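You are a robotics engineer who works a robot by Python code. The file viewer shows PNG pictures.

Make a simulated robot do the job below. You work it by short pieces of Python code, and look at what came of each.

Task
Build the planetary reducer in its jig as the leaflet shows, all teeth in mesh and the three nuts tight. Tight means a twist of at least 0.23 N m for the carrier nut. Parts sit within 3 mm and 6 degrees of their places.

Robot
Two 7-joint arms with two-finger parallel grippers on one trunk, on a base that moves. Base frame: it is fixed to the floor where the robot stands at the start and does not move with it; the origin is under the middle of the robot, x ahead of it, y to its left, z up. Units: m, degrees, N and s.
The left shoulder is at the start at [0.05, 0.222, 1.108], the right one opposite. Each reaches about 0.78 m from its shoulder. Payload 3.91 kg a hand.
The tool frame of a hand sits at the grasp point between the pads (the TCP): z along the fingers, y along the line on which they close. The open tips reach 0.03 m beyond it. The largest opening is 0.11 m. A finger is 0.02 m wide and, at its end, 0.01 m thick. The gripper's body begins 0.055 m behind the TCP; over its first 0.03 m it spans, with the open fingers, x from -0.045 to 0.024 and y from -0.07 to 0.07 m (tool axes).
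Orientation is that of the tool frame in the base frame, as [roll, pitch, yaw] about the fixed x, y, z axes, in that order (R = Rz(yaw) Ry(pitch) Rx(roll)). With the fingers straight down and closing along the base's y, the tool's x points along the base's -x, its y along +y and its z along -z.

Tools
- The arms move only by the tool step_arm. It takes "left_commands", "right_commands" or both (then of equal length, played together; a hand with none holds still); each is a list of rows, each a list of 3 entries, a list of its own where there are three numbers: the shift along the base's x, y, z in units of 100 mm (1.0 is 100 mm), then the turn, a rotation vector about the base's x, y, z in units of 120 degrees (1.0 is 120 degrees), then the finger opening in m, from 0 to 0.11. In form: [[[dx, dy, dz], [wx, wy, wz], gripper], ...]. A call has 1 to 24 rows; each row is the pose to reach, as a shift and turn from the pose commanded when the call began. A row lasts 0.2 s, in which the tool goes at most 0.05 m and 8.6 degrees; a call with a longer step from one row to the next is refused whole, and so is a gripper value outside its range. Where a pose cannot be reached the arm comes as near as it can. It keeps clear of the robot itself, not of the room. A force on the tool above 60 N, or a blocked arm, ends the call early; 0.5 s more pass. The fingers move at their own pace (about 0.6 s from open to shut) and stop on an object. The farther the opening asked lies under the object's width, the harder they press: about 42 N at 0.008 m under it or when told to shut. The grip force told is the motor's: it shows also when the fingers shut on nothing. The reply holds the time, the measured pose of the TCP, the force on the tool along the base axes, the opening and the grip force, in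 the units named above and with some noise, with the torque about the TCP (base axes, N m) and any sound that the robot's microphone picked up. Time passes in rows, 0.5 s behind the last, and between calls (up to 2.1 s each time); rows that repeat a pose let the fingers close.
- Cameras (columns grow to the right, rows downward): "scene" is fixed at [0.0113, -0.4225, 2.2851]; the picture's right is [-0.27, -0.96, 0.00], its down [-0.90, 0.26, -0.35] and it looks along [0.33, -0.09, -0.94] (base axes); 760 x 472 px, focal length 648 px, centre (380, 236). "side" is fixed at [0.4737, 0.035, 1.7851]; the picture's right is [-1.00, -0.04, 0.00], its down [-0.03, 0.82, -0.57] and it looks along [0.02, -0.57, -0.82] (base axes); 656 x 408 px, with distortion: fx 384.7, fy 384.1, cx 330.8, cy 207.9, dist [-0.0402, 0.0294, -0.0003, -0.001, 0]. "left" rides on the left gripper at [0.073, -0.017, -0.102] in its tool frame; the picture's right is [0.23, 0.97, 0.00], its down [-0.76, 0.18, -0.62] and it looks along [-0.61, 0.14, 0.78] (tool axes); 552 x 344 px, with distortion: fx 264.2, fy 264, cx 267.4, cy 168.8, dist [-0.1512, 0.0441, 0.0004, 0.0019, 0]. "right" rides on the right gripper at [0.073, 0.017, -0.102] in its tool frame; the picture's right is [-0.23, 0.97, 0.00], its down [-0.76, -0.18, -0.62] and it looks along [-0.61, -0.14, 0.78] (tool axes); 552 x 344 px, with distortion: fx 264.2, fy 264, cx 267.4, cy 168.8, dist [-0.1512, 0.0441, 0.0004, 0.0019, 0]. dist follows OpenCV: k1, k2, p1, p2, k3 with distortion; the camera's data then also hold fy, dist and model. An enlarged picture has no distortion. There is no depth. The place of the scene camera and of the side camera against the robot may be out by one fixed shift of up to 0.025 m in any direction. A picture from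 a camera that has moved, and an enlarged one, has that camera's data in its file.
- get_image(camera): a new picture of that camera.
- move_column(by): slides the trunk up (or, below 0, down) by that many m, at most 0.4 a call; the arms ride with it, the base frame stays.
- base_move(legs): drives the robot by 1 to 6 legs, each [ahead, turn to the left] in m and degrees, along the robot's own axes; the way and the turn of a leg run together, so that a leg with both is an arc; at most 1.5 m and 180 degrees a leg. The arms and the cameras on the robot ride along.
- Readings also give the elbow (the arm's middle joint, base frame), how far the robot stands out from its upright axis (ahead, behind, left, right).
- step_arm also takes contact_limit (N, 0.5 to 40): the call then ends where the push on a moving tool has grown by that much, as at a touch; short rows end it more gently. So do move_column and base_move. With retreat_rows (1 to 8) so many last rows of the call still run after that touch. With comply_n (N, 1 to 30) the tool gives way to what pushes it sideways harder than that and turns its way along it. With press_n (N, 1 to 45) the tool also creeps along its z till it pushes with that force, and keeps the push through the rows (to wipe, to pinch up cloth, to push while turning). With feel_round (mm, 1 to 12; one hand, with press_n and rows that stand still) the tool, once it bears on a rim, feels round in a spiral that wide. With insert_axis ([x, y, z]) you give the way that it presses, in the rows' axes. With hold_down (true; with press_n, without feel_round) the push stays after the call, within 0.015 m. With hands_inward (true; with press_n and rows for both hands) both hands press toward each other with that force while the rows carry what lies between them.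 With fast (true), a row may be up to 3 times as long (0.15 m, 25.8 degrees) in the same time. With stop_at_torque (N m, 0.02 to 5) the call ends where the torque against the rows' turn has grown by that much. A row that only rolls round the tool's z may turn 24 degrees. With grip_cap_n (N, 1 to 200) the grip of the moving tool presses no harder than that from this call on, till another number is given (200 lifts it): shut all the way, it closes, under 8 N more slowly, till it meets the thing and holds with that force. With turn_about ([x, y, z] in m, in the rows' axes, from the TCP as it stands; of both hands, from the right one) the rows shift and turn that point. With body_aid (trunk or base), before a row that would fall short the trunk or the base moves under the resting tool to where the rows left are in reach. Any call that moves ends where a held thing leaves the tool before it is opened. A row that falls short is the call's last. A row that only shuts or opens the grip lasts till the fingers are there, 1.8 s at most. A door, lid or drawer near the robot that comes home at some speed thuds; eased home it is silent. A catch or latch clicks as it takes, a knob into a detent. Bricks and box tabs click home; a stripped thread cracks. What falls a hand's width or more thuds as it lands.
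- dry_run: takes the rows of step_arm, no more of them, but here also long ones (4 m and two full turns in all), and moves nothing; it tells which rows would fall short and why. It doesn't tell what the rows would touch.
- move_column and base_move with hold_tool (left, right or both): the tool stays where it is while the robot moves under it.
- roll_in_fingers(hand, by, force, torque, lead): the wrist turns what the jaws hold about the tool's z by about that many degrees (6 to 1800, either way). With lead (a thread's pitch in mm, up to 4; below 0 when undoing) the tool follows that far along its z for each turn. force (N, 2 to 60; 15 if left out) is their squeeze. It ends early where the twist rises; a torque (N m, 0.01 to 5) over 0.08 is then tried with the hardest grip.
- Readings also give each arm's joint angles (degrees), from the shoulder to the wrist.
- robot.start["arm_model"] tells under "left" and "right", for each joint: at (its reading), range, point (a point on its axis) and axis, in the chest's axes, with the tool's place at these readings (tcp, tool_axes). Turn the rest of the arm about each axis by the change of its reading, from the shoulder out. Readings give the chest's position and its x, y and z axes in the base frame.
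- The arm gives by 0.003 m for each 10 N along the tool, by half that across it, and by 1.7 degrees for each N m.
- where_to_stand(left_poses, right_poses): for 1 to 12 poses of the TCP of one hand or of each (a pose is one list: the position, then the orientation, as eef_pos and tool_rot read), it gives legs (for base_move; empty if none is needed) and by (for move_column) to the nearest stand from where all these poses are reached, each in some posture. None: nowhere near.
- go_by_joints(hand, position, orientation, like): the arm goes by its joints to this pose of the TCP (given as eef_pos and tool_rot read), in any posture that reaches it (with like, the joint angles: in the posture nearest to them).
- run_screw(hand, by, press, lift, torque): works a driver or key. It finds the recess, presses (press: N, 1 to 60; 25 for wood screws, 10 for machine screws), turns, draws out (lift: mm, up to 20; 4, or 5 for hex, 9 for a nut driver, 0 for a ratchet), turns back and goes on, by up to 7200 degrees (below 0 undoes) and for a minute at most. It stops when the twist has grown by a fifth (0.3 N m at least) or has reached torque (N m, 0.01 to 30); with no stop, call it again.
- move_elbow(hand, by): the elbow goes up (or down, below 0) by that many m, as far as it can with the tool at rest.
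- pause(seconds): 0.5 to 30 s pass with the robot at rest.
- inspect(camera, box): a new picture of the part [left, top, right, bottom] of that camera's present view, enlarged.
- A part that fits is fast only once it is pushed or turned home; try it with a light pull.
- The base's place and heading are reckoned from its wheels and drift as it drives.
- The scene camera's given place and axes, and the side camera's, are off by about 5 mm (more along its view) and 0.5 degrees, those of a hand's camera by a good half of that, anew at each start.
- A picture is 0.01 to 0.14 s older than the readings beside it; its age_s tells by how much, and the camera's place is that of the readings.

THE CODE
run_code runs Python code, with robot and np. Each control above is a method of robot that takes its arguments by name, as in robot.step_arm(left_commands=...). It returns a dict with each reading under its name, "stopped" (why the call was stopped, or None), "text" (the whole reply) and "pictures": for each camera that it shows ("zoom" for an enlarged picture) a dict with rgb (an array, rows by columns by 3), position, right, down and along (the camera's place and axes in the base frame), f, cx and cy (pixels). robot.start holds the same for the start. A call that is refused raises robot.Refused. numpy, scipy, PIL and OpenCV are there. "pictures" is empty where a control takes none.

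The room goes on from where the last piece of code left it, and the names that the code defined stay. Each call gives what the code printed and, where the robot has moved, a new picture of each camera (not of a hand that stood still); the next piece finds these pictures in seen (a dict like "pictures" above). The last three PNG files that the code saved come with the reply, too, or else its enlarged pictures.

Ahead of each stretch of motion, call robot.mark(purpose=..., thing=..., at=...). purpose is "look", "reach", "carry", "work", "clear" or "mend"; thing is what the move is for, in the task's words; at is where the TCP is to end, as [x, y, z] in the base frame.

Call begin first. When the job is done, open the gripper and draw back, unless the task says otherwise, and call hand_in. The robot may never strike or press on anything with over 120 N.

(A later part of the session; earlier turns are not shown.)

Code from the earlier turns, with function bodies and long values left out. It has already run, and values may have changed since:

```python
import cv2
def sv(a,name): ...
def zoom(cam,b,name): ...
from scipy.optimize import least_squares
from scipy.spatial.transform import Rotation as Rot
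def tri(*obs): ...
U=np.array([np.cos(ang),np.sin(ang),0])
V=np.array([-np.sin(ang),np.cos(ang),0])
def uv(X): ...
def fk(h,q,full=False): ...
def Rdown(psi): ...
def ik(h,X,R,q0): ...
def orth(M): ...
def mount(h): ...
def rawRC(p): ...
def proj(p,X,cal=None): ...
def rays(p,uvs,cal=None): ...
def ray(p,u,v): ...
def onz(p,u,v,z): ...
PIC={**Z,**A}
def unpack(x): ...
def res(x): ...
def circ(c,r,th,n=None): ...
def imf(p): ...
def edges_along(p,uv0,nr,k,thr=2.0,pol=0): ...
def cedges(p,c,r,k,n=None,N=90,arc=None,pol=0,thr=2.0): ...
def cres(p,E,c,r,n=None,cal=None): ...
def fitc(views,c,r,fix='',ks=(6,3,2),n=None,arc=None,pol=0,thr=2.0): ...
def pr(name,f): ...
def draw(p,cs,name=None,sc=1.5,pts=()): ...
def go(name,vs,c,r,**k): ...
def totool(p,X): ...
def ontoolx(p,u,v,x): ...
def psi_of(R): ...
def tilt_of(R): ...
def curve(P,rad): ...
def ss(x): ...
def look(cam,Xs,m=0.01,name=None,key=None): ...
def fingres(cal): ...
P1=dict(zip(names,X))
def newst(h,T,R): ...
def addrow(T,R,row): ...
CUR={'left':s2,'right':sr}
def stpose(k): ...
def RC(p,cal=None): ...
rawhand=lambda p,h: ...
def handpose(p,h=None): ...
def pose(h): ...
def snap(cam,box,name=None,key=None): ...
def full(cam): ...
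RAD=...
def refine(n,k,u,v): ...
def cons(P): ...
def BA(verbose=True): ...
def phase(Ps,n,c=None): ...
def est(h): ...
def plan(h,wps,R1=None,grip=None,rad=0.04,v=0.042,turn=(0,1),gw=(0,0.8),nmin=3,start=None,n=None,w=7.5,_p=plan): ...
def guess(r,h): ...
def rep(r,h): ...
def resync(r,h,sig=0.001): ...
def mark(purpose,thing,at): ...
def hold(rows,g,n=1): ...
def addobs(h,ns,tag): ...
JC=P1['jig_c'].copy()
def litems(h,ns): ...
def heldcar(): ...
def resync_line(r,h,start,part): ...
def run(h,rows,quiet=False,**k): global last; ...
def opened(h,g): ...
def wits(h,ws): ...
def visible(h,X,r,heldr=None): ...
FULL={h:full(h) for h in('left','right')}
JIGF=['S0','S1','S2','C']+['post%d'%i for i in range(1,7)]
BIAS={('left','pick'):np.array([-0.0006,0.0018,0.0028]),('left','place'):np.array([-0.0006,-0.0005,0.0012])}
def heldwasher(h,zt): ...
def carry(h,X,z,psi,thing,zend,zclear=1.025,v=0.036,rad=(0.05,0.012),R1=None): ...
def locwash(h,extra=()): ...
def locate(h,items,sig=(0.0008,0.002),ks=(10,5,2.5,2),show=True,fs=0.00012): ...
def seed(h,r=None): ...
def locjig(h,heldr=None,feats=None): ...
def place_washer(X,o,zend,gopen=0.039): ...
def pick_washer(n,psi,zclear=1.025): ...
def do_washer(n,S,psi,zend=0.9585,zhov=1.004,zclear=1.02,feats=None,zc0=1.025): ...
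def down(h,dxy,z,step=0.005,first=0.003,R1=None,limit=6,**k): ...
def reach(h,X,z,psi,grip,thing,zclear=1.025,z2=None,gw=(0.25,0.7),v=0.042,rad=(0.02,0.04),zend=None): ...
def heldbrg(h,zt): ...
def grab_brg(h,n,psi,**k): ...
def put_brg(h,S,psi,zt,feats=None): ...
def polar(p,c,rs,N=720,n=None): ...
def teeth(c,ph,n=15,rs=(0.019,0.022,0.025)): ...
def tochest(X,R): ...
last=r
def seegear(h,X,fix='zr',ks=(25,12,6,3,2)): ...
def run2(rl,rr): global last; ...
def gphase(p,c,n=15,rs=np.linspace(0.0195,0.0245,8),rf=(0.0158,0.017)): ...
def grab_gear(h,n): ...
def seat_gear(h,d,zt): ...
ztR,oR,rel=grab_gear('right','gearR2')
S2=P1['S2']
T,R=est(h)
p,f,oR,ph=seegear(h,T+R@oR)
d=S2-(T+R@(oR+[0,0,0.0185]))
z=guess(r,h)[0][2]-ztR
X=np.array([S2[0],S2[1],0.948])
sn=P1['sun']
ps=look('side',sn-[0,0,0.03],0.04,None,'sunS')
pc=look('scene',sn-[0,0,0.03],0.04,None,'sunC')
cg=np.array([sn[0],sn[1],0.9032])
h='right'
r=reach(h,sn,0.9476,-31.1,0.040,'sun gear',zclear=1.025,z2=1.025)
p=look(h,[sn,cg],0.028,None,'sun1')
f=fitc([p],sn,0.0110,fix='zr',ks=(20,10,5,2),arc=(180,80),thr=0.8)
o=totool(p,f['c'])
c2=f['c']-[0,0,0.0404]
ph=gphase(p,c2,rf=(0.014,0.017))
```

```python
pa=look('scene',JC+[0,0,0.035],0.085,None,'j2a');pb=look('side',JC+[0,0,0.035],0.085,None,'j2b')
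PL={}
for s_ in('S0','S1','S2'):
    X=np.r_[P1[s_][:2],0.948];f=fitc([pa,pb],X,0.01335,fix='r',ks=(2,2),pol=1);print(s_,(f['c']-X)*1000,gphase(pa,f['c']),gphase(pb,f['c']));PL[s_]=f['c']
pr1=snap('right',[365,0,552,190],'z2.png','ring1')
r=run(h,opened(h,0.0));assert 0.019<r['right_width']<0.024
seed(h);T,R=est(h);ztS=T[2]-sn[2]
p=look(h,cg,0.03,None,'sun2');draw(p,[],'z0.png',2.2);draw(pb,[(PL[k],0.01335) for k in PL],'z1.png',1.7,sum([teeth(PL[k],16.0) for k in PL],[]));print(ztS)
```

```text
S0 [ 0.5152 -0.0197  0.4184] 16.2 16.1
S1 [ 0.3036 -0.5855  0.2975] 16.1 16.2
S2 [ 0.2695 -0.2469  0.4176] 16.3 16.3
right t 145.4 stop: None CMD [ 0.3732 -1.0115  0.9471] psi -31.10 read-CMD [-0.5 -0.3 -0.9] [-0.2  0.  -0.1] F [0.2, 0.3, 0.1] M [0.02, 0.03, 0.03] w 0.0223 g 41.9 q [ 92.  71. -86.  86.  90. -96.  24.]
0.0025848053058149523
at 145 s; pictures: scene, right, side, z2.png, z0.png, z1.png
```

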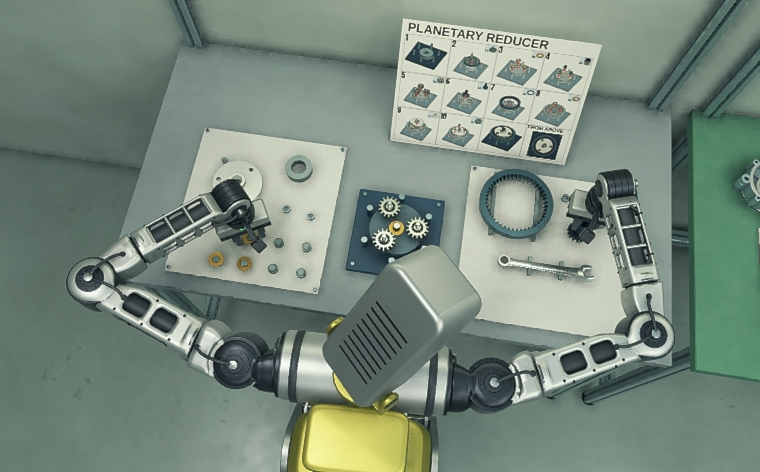

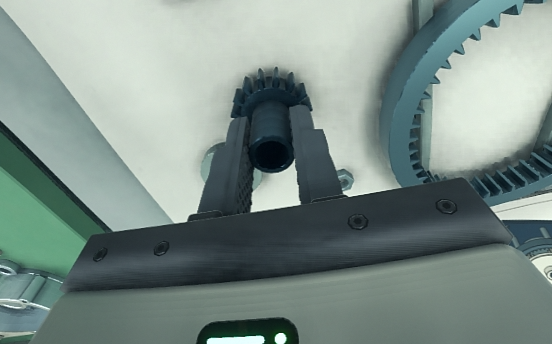

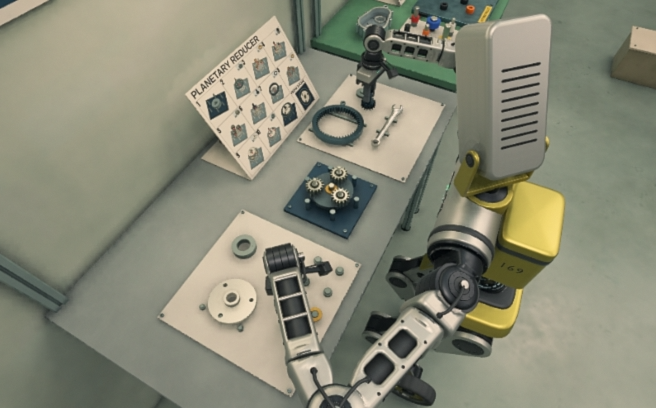

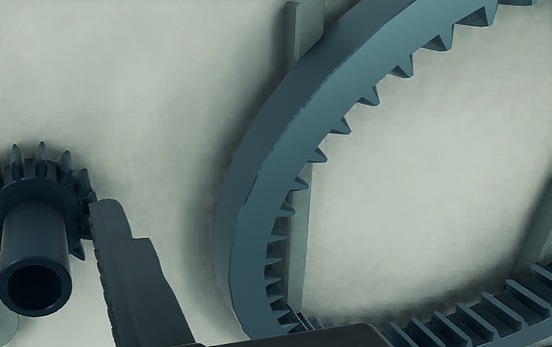

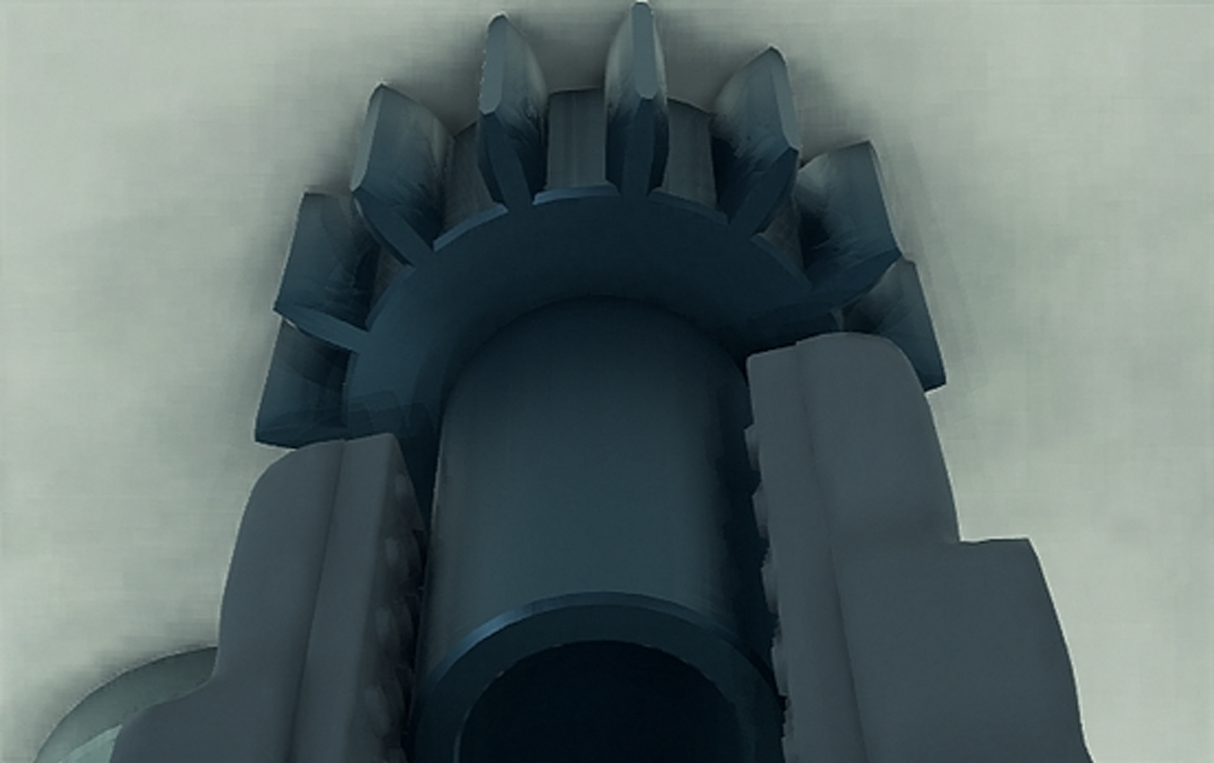

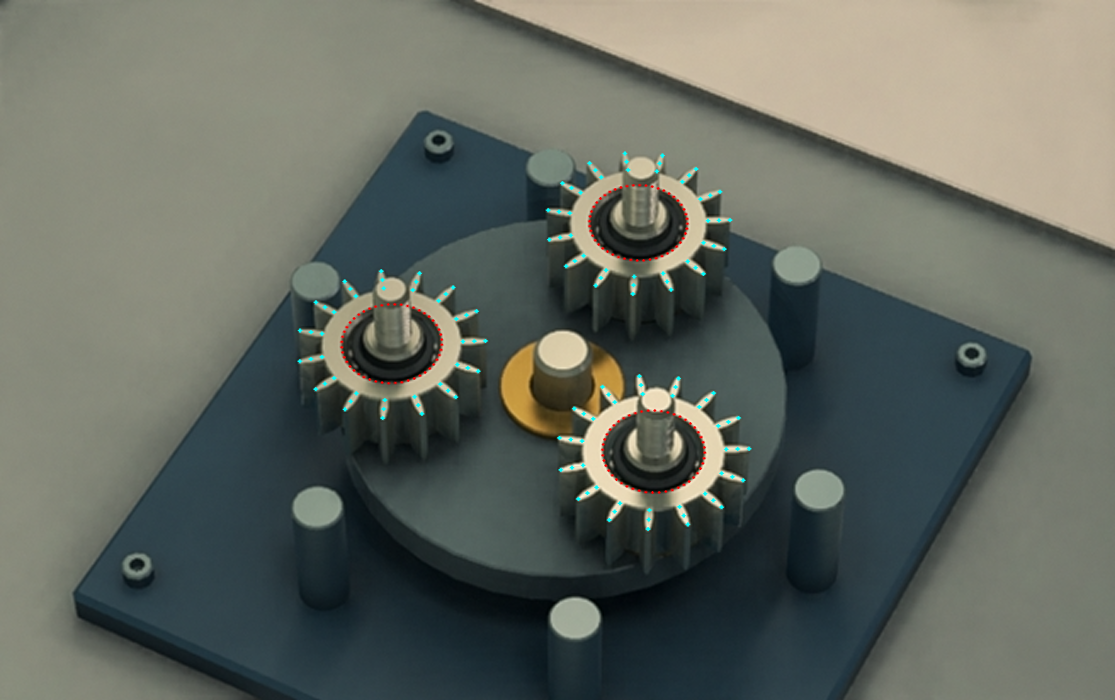

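```python
for s_ in('S0','S1','S2','C'):
    f=fitc([pa,pb],P1[s_],RAD[s_],fix='r',ks=(2,2));print(s_,(f['c']-P1[s_])*1000);P1[s_]=np.r_[f['c'][:2],P1[s_][2]]
CY=phase([P1['S%d'%i] for i in range(3)],3);print('carrier yaw',CY,P1['C'])
p=PIC['sun2'];top=np.array([(647,97),(486,112),(793,149),(357,191),(277,309),(899,253),(256,440),(944,385)])/2.2;bot=np.array([(640,2),(498,14),(773,47),(380,84),(868,141),(305,192)])/2.2
def fitteeth(p,Q,c0,ph0,n,r0,z=None):
    X=np.array([onz(p,*q,c0[2]) for q in Q]);a=np.degrees(np.arctan2(*(X-c0)[:,[1,0]].T));k=np.round((a-ph0)/(360/n))
    def f(x): return (proj(p,circ([x[0],x[1],c0[2]],x[3],np.radians(x[2]+k*360/n)))-Q).ravel()
    s=least_squares(f,[c0[0],c0[1],ph0,r0],x_scale=[1e-3,1e-3,1,1e-3]);return s.x,np.abs(s.fun).max()
x,e=fitteeth(p,top,cg,11,15,0.0253);print(x,e,totool(p,[x[0],x[1],cg[2]])*1000)
x2,e=fitteeth(p,bot,cg-[0,0,0.0195],11,15,0.0253);print(x2,e,totool(p,[x2[0],x2[1],cg[2]-0.0195])*1000)
oS=totool(p,[x[0],x[1],cg[2]]);relS=x[2]-psi_of(est(h)[1]);print(relS)
tgt=2*(CY+12)-16.2;psiS=tgt-relS;print(tgt,psiS)
```

```text
S0 [-0.1836  0.0154 -0.0783]
S1 [-0.0002  0.0619 -0.0761]
S2 [-0.1236  0.028  -0.0651]
C [-0.1327  0.0493  0.0833]
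carrier yaw 4.301518450836977 [ 0.4852 -0.6118  0.9433]
[ 0.3734 -1.0125  9.1037  0.0251] 2.08311555288563 [-0.8946 -0.1903 43.0261]
[ 0.3729 -1.0121  9.0513  0.0248] 0.5127347552782763 [-0.2412  0.0388 62.5251]
40.256715234493655
16.403036901673953 -23.8536783328197
at 145 s; pictures: none, as the robot has not moved
```

```python
C=P1['C'];oSb=totool(p,[x2[0],x2[1],cg[2]-0.0195])
carry(h,C,1.0145,psiS,'sun gear',0.991,zclear=1.062,rad=(0.06,0.014))
med=locjig(h,(0.026,0.0,0.063));T,R=est(h)
d=C-(T+R@oSb);print('d',d*1000,'phase',(psi_of(R)+relS)%24)
p=look(h,T+R@oS,0.055);draw(p,[(P1[k],RAD[k]) for k in JIGF],'z0.png',2.2,teeth(T+R@oS,psi_of(R)+relS,rs=[0.025])+teeth(T+R@oSb,psi_of(R)+relS,rs=[0.025]));
```

```text
right t 150.5 stop: None CMD [ 0.4846 -0.6124  1.0145] psi -23.85 read-CMD [ 0.2 -0.6  3. ] [-0.3  0.1 -0.1] F [0.6, -0.4, -2.3] M [0.01, 0.0, -0.01] w 0.0223 g 42.1 q [104.  20. -87.  98. 104. -96.  81.]
['S1', 'S2', 'post2', 'post3', 'post5', 'post6']
loc right [ 1.08 -0.25  1.58] [-0.2   0.23 -0.17] med px [0.76, 0.09, 0.18, 0.05, 0.04, 0.14] feat off [0.08 0.21 0.04 0.1  0.12 0.12]
d [ -0.4584   1.1305 -10.2597] phase 16.22828532371211
at 151 s; pictures: scene, right, side, z0.png
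```

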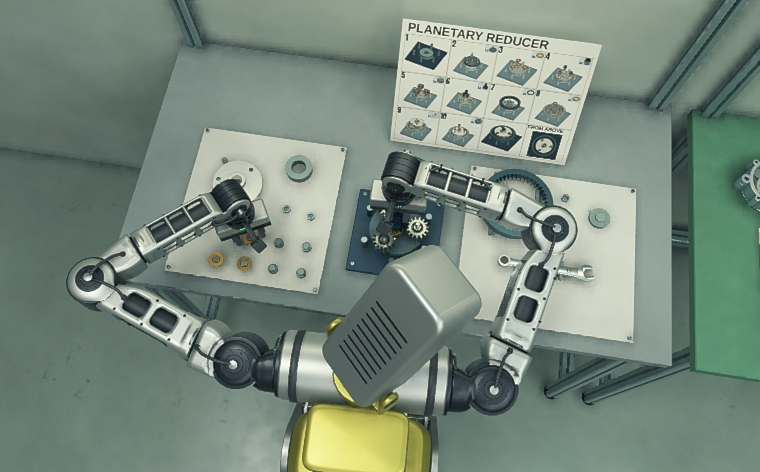

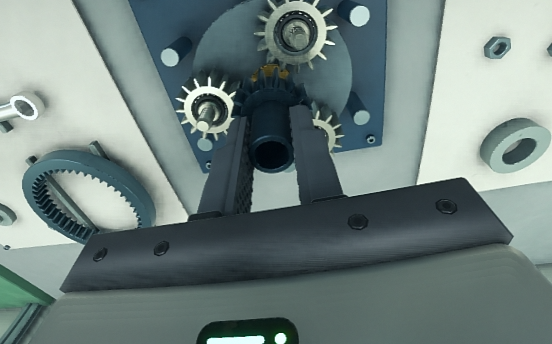

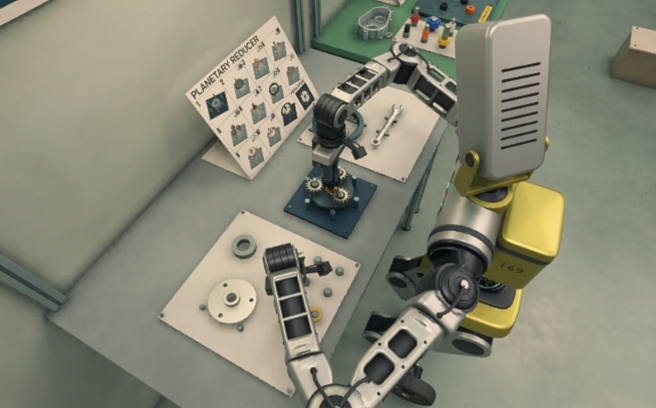

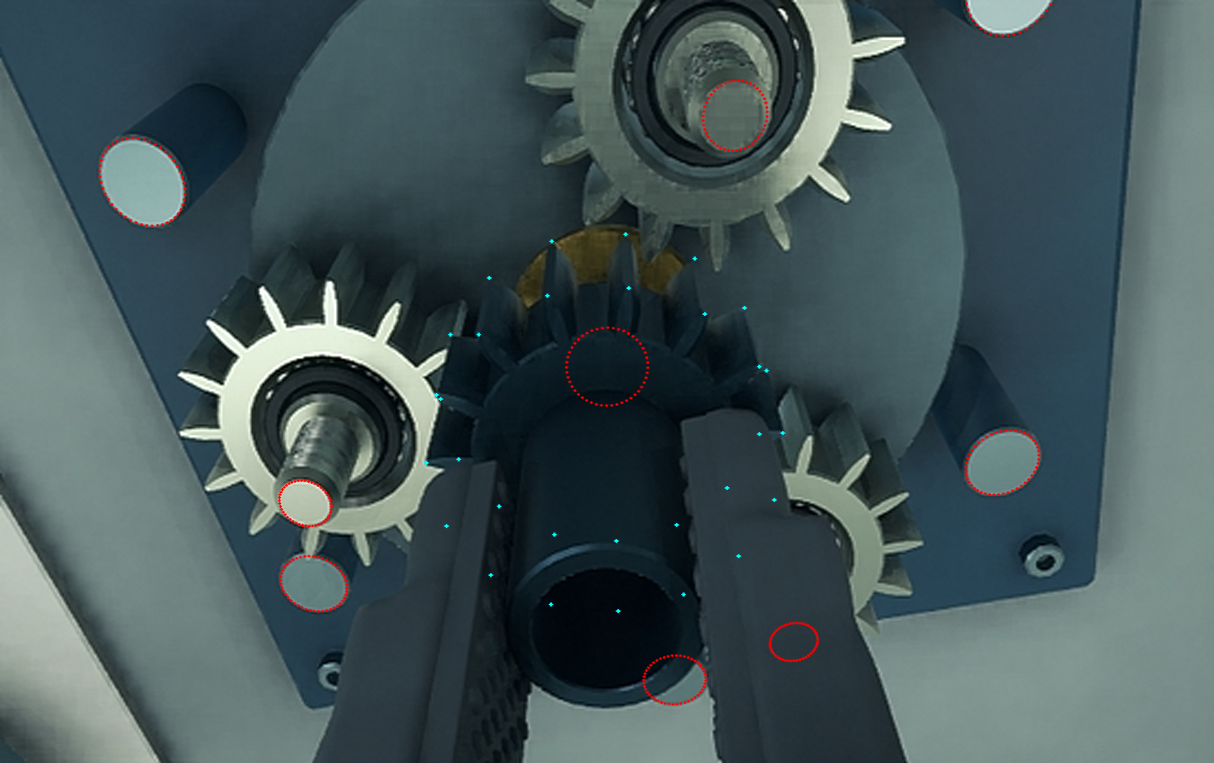

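```python
r=down(h,np.array([-0.0007,0.0011]),0.9885,first=0.002,limit=8,step=0.004,R1=Rdown(psiS+0.15));print(guess(r,h)[0][2]-0.0625)
med=locjig(h,(0.026,0.0,0.063));T,R=est(h);print((C-(T+R@oS))*1000,T)
p=look(h,T+R@oS,0.055);draw(p,[(P1[k],RAD[k]) for k in JIGF],'z0.png',2.2,teeth(T+R@oS,psi_of(R)+relS,rs=[0.025]));
```

```text
right t 152.3 stop: None CMD [ 0.4839 -0.6113  0.9885] psi -23.70 read-CMD [0.4 0.1 2.8] [-0.2 -0.1  0.1] F [2.7, -1.2, 3.4] M [0.02, -0.02, 0.03] w 0.0223 g 41.5 q [102.  20. -89. 100. 102. -94.  81.]
0.9288226575477275
['S1', 'S2', 'post2', 'post3', 'post5', 'post6']
loc right [0.66 0.37 2.14] [-0.29  0.18  0.12] med px [0.64, 0.1, 0.18, 0.07, 0.05, 0.19] feat off [0.13 0.25 0.01 0.1  0.09 0.18]
[ 0.0339 -0.1153 -4.3169] [ 0.4846 -0.6109  0.9906]
at 152 s; pictures: scene, right, side, z0.png
```

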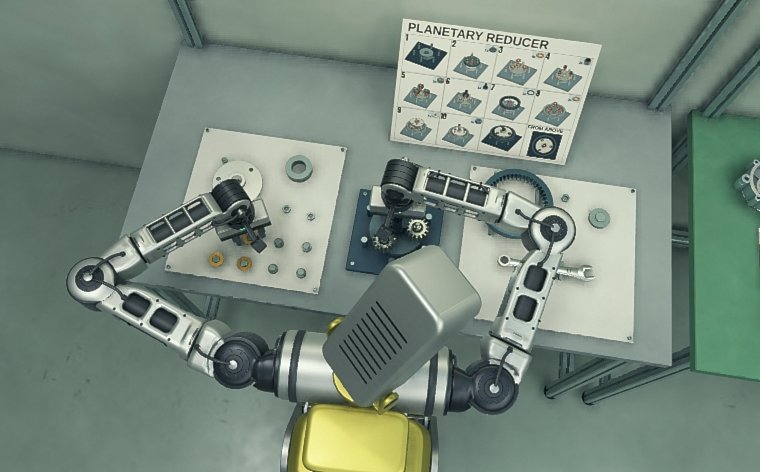

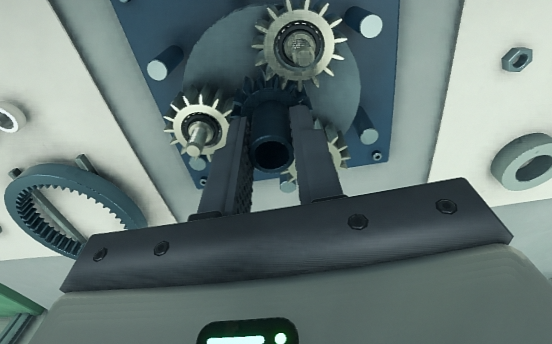

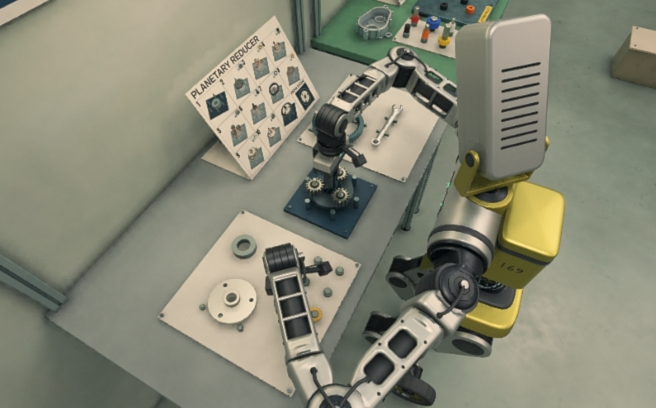

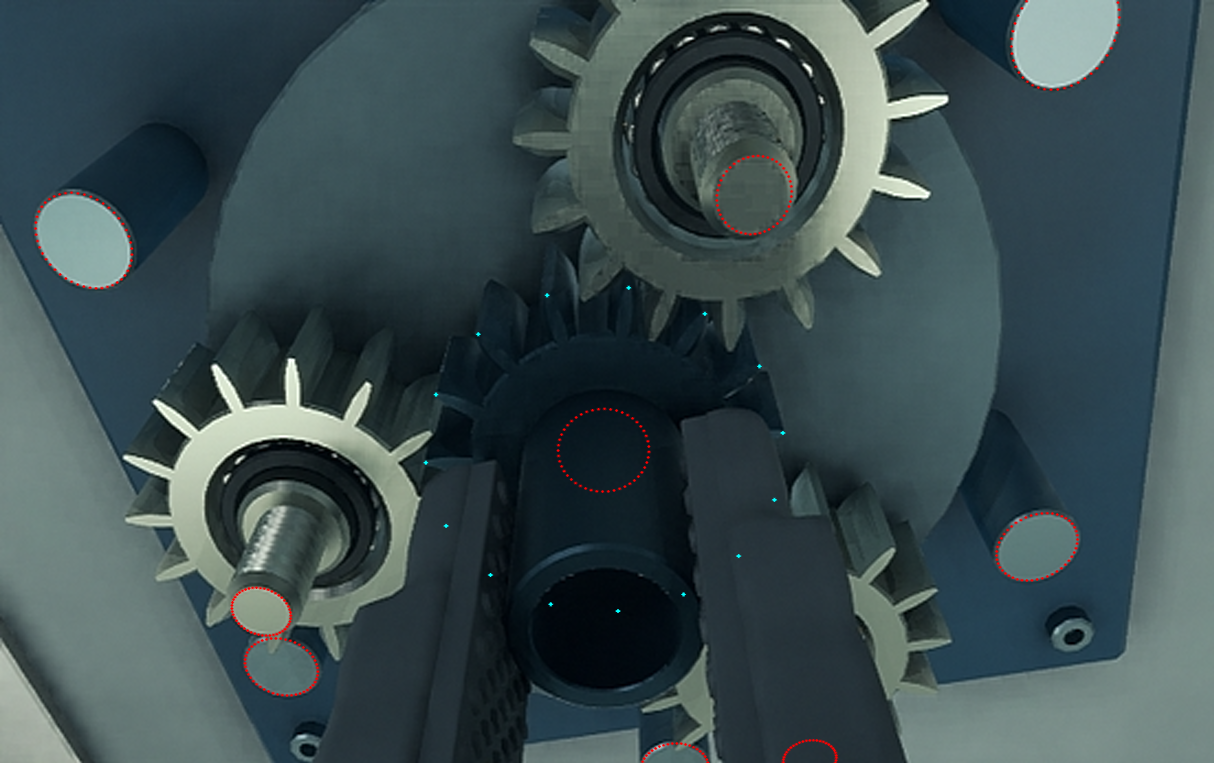

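```python
X0=np.array([0.473,-0.896,0.913])
pr2=look('right',X0,0.09,None,'ring2')
f=fitc([PIC['d'],PIC['l'],pr2],X0,0.083,ks=(10,5,2),arc=(180,100));pr('ring',f);RG=f['c'];RGR=f['r']
for v in ['d','l','ring2','ring1']: print(v,gphase(PIC[v],RG,45,np.linspace(0.0655,0.0705,6),(0.075,0.079)))
phr=gphase(PIC['d'],RG,45,np.linspace(0.0655,0.0705,6),(0.075,0.079))
cs=[f,(RG-[0,0,0.02],RGR),(RG,0.0715)]
draw(PIC['d'],cs,'z0.png',1.8,teeth(RG,phr,45,(0.0648,0.068)));draw(PIC['l'],cs,'z1.png',2,teeth(RG,phr,45,(0.0648,0.068)));draw(PIC['ring1'],cs,'z2.png',2.2,teeth(RG,phr,45,(0.0648,0.068)))
for a,b_ in [((100,386),(283,388)),((323,416),(360,271))]:
    X,e=tri((PIC['d'],*a),(PIC['l'],*b_));d=X-RG;print('rail end',X,e,d@U,d@V)
```

```text
ring [ 0.4752 -0.8958  0.9113] d=167.73 rms 0.34 94 127
d 0.5
l 0.5
ring2 0.7000000000000001
ring1 1.8
rail end [ 0.4247 -0.8156  0.8925] 0.0015486527476642822 -0.0794287625562925 0.051752938103613984
rail end [ 0.3829 -0.9063  0.8921] 0.0012724133668363254 -0.07949733757631715 -0.04813264337693527
at 152 s; pictures: z0.png, z1.png, z2.png
```

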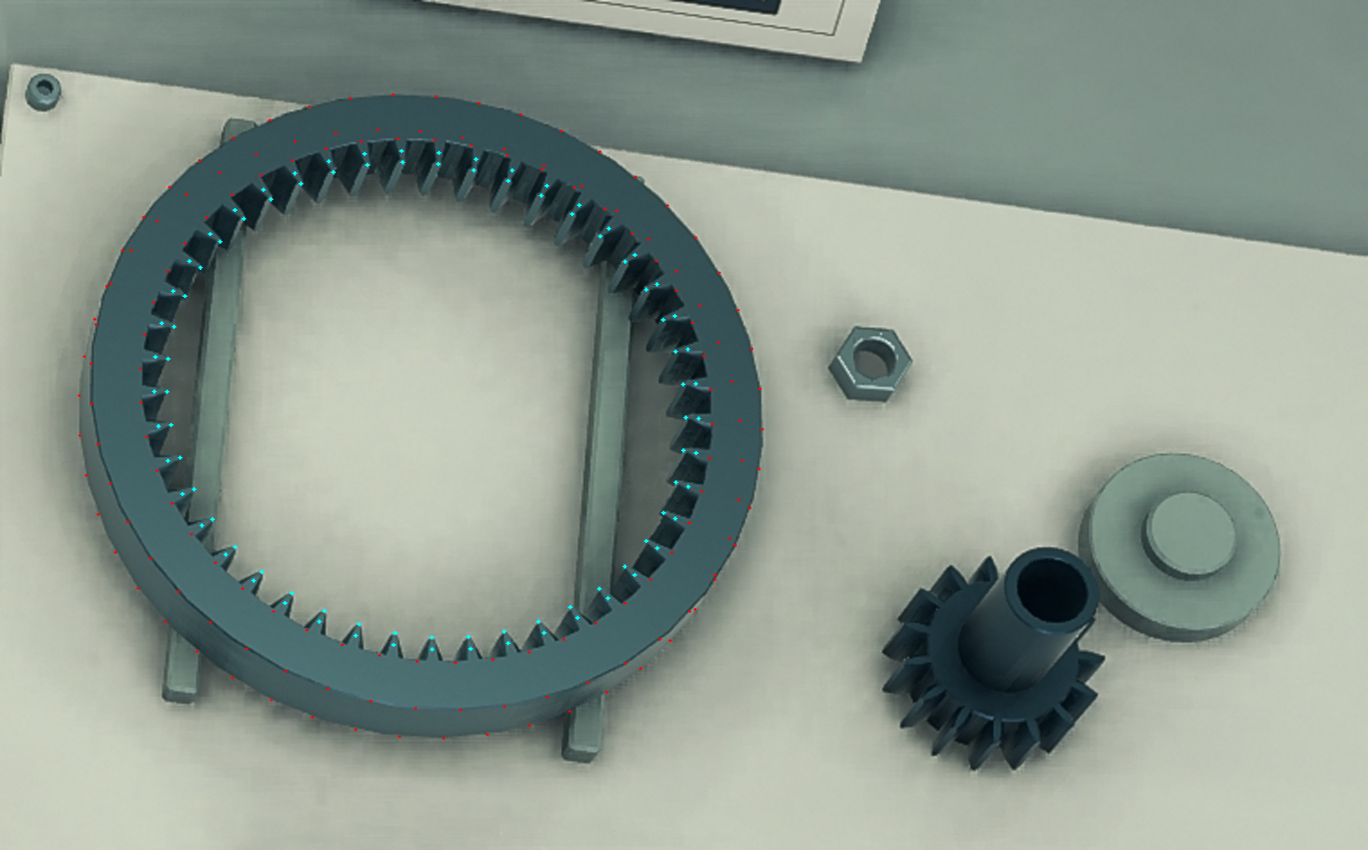

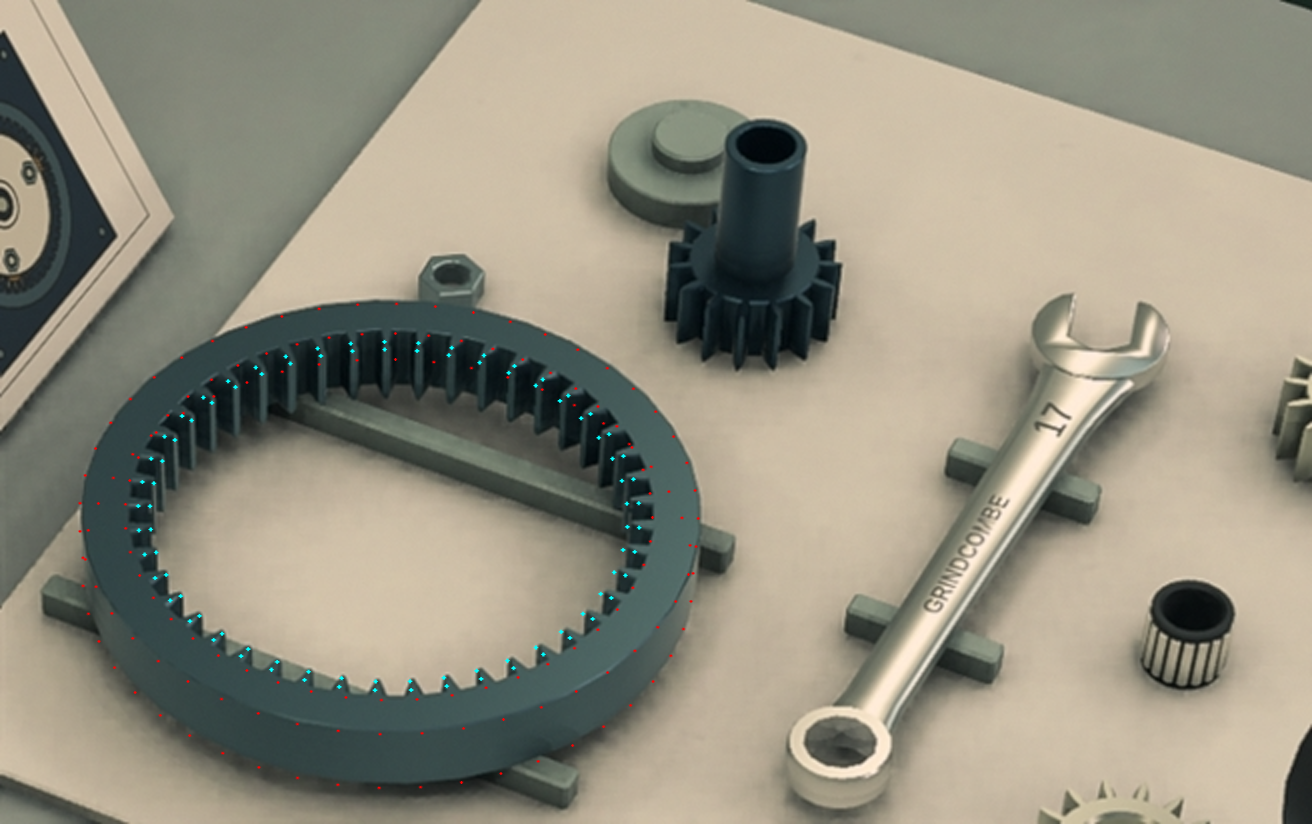

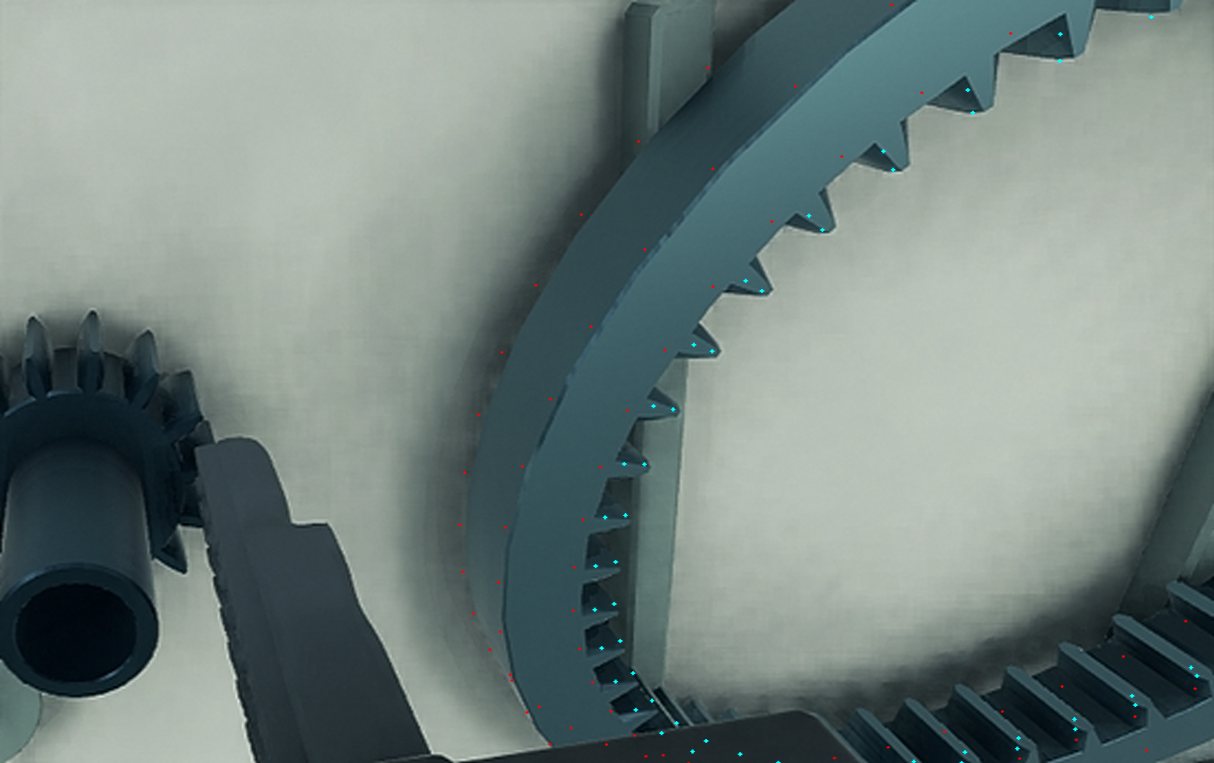

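```python
fo=fitc([PIC['d'],PIC['l']],[0.4748,-0.8962,0.912],0.0834,ks=(4,2),arc=(180,110));pr('ring',fo)
fo=fitc([PIC['d'],PIC['l']],[0.4748,-0.8962,0.912],0.0834,fix='z',ks=(4,2),arc=(180,110));pr('ring',fo)
RG=fo['c'];print([gphase(PIC[v],RG,45,np.linspace(0.0655,0.0705,6),(0.075,0.079)) for v in 'dl'])
def ev(a): return np.array([np.cos(np.radians(a)),np.sin(np.radians(a)),0])
G=RG+0.074*ev(156.5);print(G)
mark('clear','sun gear',pose(h)[0]+[0,0,0.05]);r=run(h,opened(h,0.032))
r=reach(h,G,0.9228,66.5,0.032,'ring gear',zclear=1.045,z2=1.02,rad=(0.015,0.04))
seed(h);T,R=est(h)
p=snap(h,[0,0,340,212],None,'ring3');draw(p,[(RG,0.0834),(RG-[0,0,0.02],0.0834),(RG,0.0714)],'z0.png',2.2,teeth(RG,0.5,45,(0.0648,0.068)))
p=look(h,G,0.028,None,'ring4');draw(p,[(RG,0.0834),(RG-[0,0,0.02],0.0834),(RG,0.0714)],'z1.png',2.2,teeth(RG,0.5,45,(0.0648,0.068)));
```

```text
ring [ 0.4745 -0.8951  0.913 ] d=167.68 rms 0.21 106 110
ring [ 0.4747 -0.8954  0.912 ] d=168.05 rms 0.46 103 110
[np.float64(0.5), np.float64(0.5)]
[ 0.4068 -0.8659  0.912 ]
right t 153.3 stop: None CMD [ 0.4839 -0.6113  0.9885] psi -23.70 read-CMD [ 0.4 -0.2  2.9] [-0.2  0.1  0.2] F [0.5, -0.8, -0.7] M [0.0, -0.01, -0.01] w 0.0324 g 0.1 q [102.  20. -89. 100. 102. -94.  81.]
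right t 159.6 stop: None CMD [ 0.4068 -0.8659  0.9223] psi 66.50 read-CMD [-0.9  0.   0. ] [ 0.1 -0.  -0.1] F [-0.2, 0.7, -0.2] M [-0.02, -0.04, 0.04] w 0.0324 g 0.0 q [ 86.  63. -84. 107.  89. -93. -45.]
at 160 s; pictures: scene, right, side, z0.png, z1.png
```

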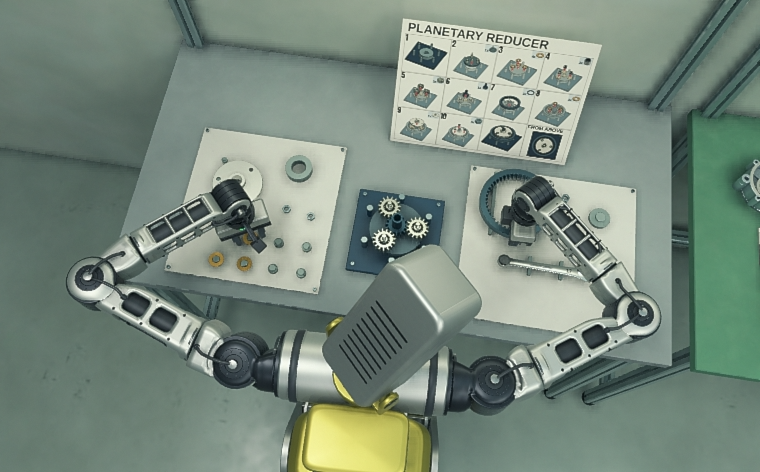

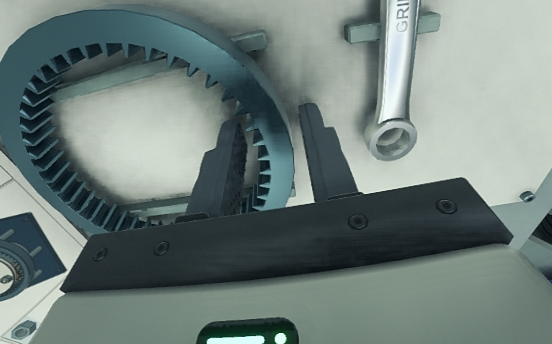

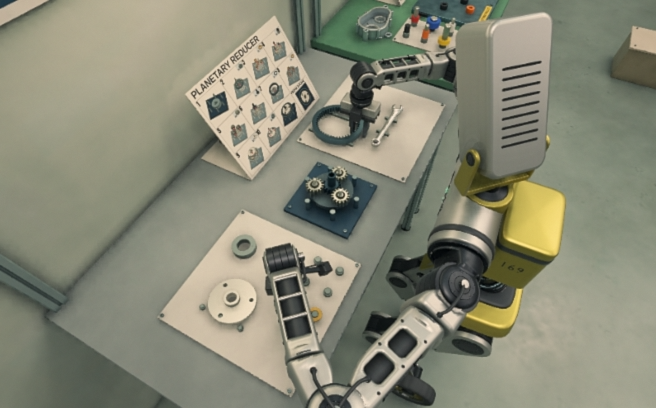

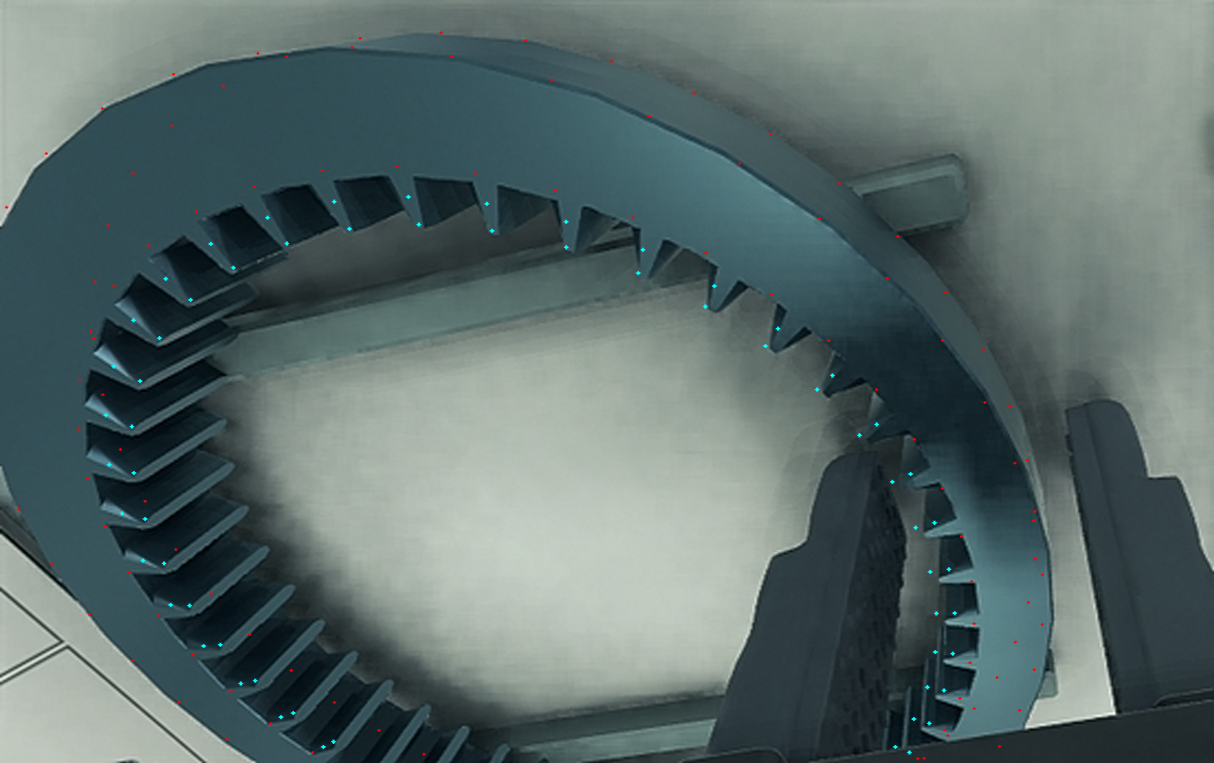

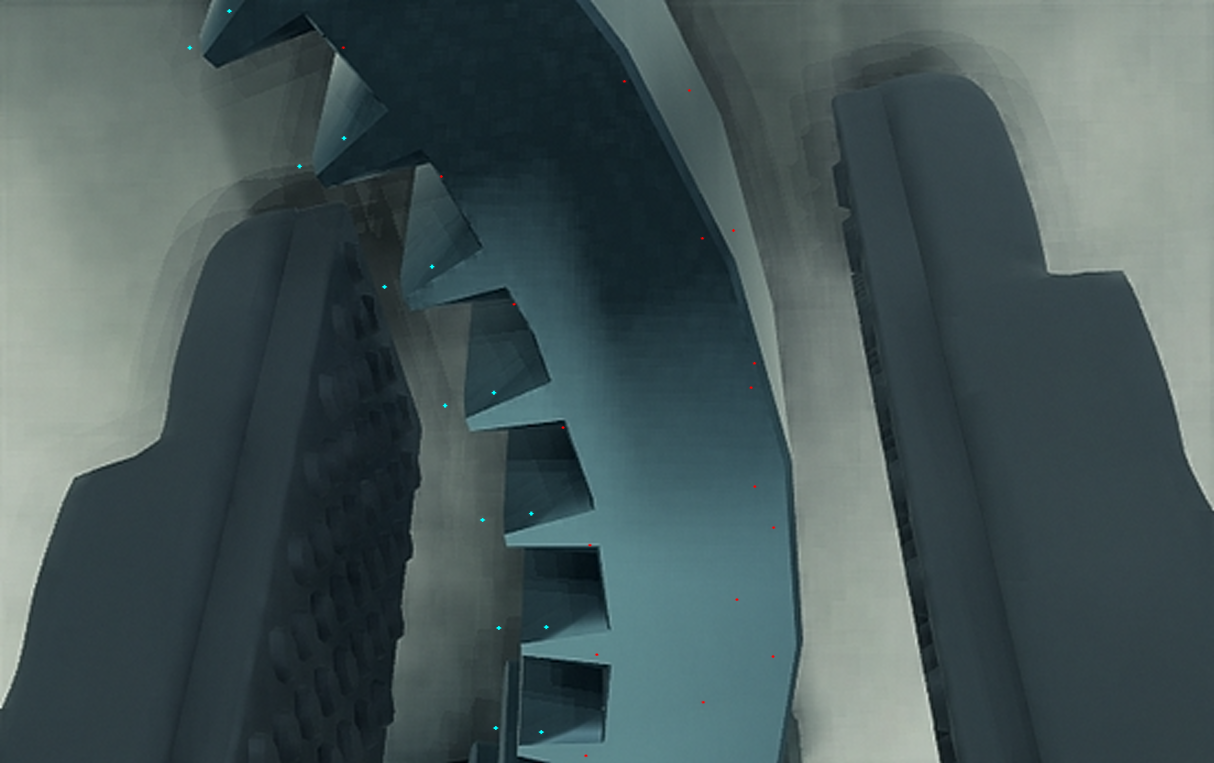

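```python
p=PIC['ring4'];Q=np.array([(551,381),(466,416),(470,431),(565,421),(594,508),(505,534),(506,546),(599,547),(610,629),(521,643),(523,656),(611,665)])/2.2
X=np.array([onz(p,*q,0.913) for q in Q]);print('root widths',[np.linalg.norm(X[i]-X[i+3])*1000 for i in(0,4,8)],'tip',[np.linalg.norm(X[i+1]-X[i+2])*1000 for i in(0,4,8)],'depth',[np.linalg.norm((X[i]+X[i+3]-X[i+1]-X[i+2])/2)*1000 for i in(0,4,8)],'pitch',np.linalg.norm(X[0]-X[4])*1000,np.linalg.norm(X[4]-X[8])*1000)
def occl(h,Q):
    p=FULL[h];p['st']=CUR[h];T,R=est(h);Rc,Cc=RC(p);n=(Q-Cc)@Rc;q=proj(p,Q)
    edge=174+(q[:,0]-85)*54/343 if h=='left' else 228-(q[:,0]-92)*56/390
    bad=(q[:,1]>edge-3)|(np.hypot(n[:,0],n[:,1])>1.3*n[:,2])
    t=np.linspace(0.05,0.99,80)[:,None,None];Y=((Cc+(Q-Cc)*t)-T)@R;g=last[h+'_width']/2
    return bad|((np.abs(Y[...,0])<0.0115)&(np.abs(Y[...,1])>g-0.0012)&(np.abs(Y[...,1])<g+np.where(Y[...,2]<0.003,0.016,0.0108))&(Y[...,2]<0.031)).any(0)
def ringmodel(rr=0.07125,rt=0.0645,wr=0.0016,wt=0.00045):
    P=[];Tn=[]
    for k in range(45):
        Rz=Rot.from_euler('z',8*k,degrees=True).as_matrix()
        for s in(1,-1):
            a=np.array([rr,s*wr,0]);b=np.array([rt,s*wt,0])
            for t in(0.25,0.5,0.75): P.append(Rz@(a+(b-a)*t));Tn.append(Rz@(b-a)/np.linalg.norm(b-a))
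        for a in(2.8,4,5.2): P.append(Rz@ev(a)*rr);Tn.append(Rz@ev(a+90))
    return np.array(P),np.array(Tn)
def fitmodel(views,model,t0,R0,ks=(6,4,2.5,2),prior=(0.005,0.1),thr=2.0,free=range(6),mask=None):
    P,Tn=model;x=np.zeros(6);free=list(free)
    def W(x): R=Rot.from_rotvec(x[3:]).as_matrix()@R0;return P@R.T+t0+x[:3],Tn@R.T
    for k in ks:
        X,Tw=W(x);O=[]
        for p in views:
            vis=~occl(p['cam'],X) if p['cam'] in CUR else np.ones(len(X),bool)
            if mask: vis&=mask(p,X)
            ii=np.where(vis)[0]
            if not len(ii): continue
            a=proj(p,X[ii]);t=proj(p,X[ii]+Tw[ii]*1e-4)-a;t/=np.linalg.norm(t,axis=1)[:,None];nr=np.c_[t[:,1],-t[:,0]]
            E,j=edges_along(p,a,nr,k,thr)
            if len(j): O.append((p,ii[j],E,nr[j]))
        def f(y):
            z=x.copy();z[free]=y;X=W(z)[0];e=np.concatenate([((proj(p,X[i])-E)*n).sum(1) for p,i,E,n in O])/max(0.5,k/3)
            return np.r_[np.sign(e)*np.sqrt(np.log1p(e*e)),z[:3]/prior[0],z[3:]/prior[1]]
        s=least_squares(f,x[free],x_scale=np.array([1e-3]*3+[1e-2]*3)[free]);x[free]=s.x
    X=W(x)[0];e=np.concatenate([((proj(p,X[i])-E)*n).sum(1) for p,i,E,n in O]);R=Rot.from_rotvec(x[3:]).as_matrix()@R0
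    print('fit',t0+x[:3],'tilt',np.degrees(R[:2,2]).round(2),'yaw %.2f'%np.degrees(np.arctan2(R[1,0],R[0,0])),'n',len(e),'inl',(np.abs(e)<1).mean().round(2),'med',np.median(np.abs(e)).round(2))
    return t0+x[:3],R
def Rz(a): return Rot.from_euler('z',a,degrees=True).as_matrix()
def drawm(p,model,t,R,name,sc=2.2):
    im=cv2.resize(p['rgb'],None,fx=sc,fy=sc,interpolation=cv2.INTER_CUBIC)
    for q in proj(p,model[0]@R.T+t):
        if np.abs(q).max()<3000: cv2.circle(im,(int(round((q[0]*sc-0.5)*16)),int(round((q[1]*sc-0.5)*16))),18,(255,255,0),-1,cv2.LINE_AA,4)
    sv(im,name)
RM=ringmodel()
c0=(X[[1,2,5,6,9,10]].mean(0));t0=RG.copy();t0[2]=0.913
a=np.degrees(np.arctan2(*(c0-t0)[[1,0]]));print(a,np.linalg.norm((c0-t0)[:2]))
tr,Rr=fitmodel([PIC['ring3']],RM,t0+[-0.0005,0.001,0],Rz(0.5),ks=(4,3,2,2))
tr,Rr=fitmodel([PIC['ring3'],PIC['ring4']],RM,tr,Rr,ks=(5,3,2,2))
drawm(PIC['ring3'],RM,tr,Rr,'z0.png');drawm(PIC['ring4'],RM,tr,Rr,'z1.png');print(totool(p,tr)*1000)
```

```text
root widths [np.float64(3.0372258632590685), np.float64(3.131714891341292), np.float64(3.1428781047593897)] tip [np.float64(1.1317087750413493), np.float64(0.9678687009684409), np.float64(1.142317529136255)] depth [np.float64(5.830827121808107), np.float64(5.960900629285096), np.float64(5.958926747296954)] pitch 9.92079380384076 10.020650433033595
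151.5449747825269 0.06572753918828239
fit [ 0.4743 -0.8942  0.9133] tilt [ 0.39 -0.26] yaw 0.80 n 249 inl 0.92 med 0.25
fit [ 0.4742 -0.8942  0.9132] tilt [ 0.39 -0.2 ] yaw 0.77 n 305 inl 0.89 med 0.33
[ -1.4487 -73.9029   9.0941]
at 160 s; pictures: z0.png, z1.png
```

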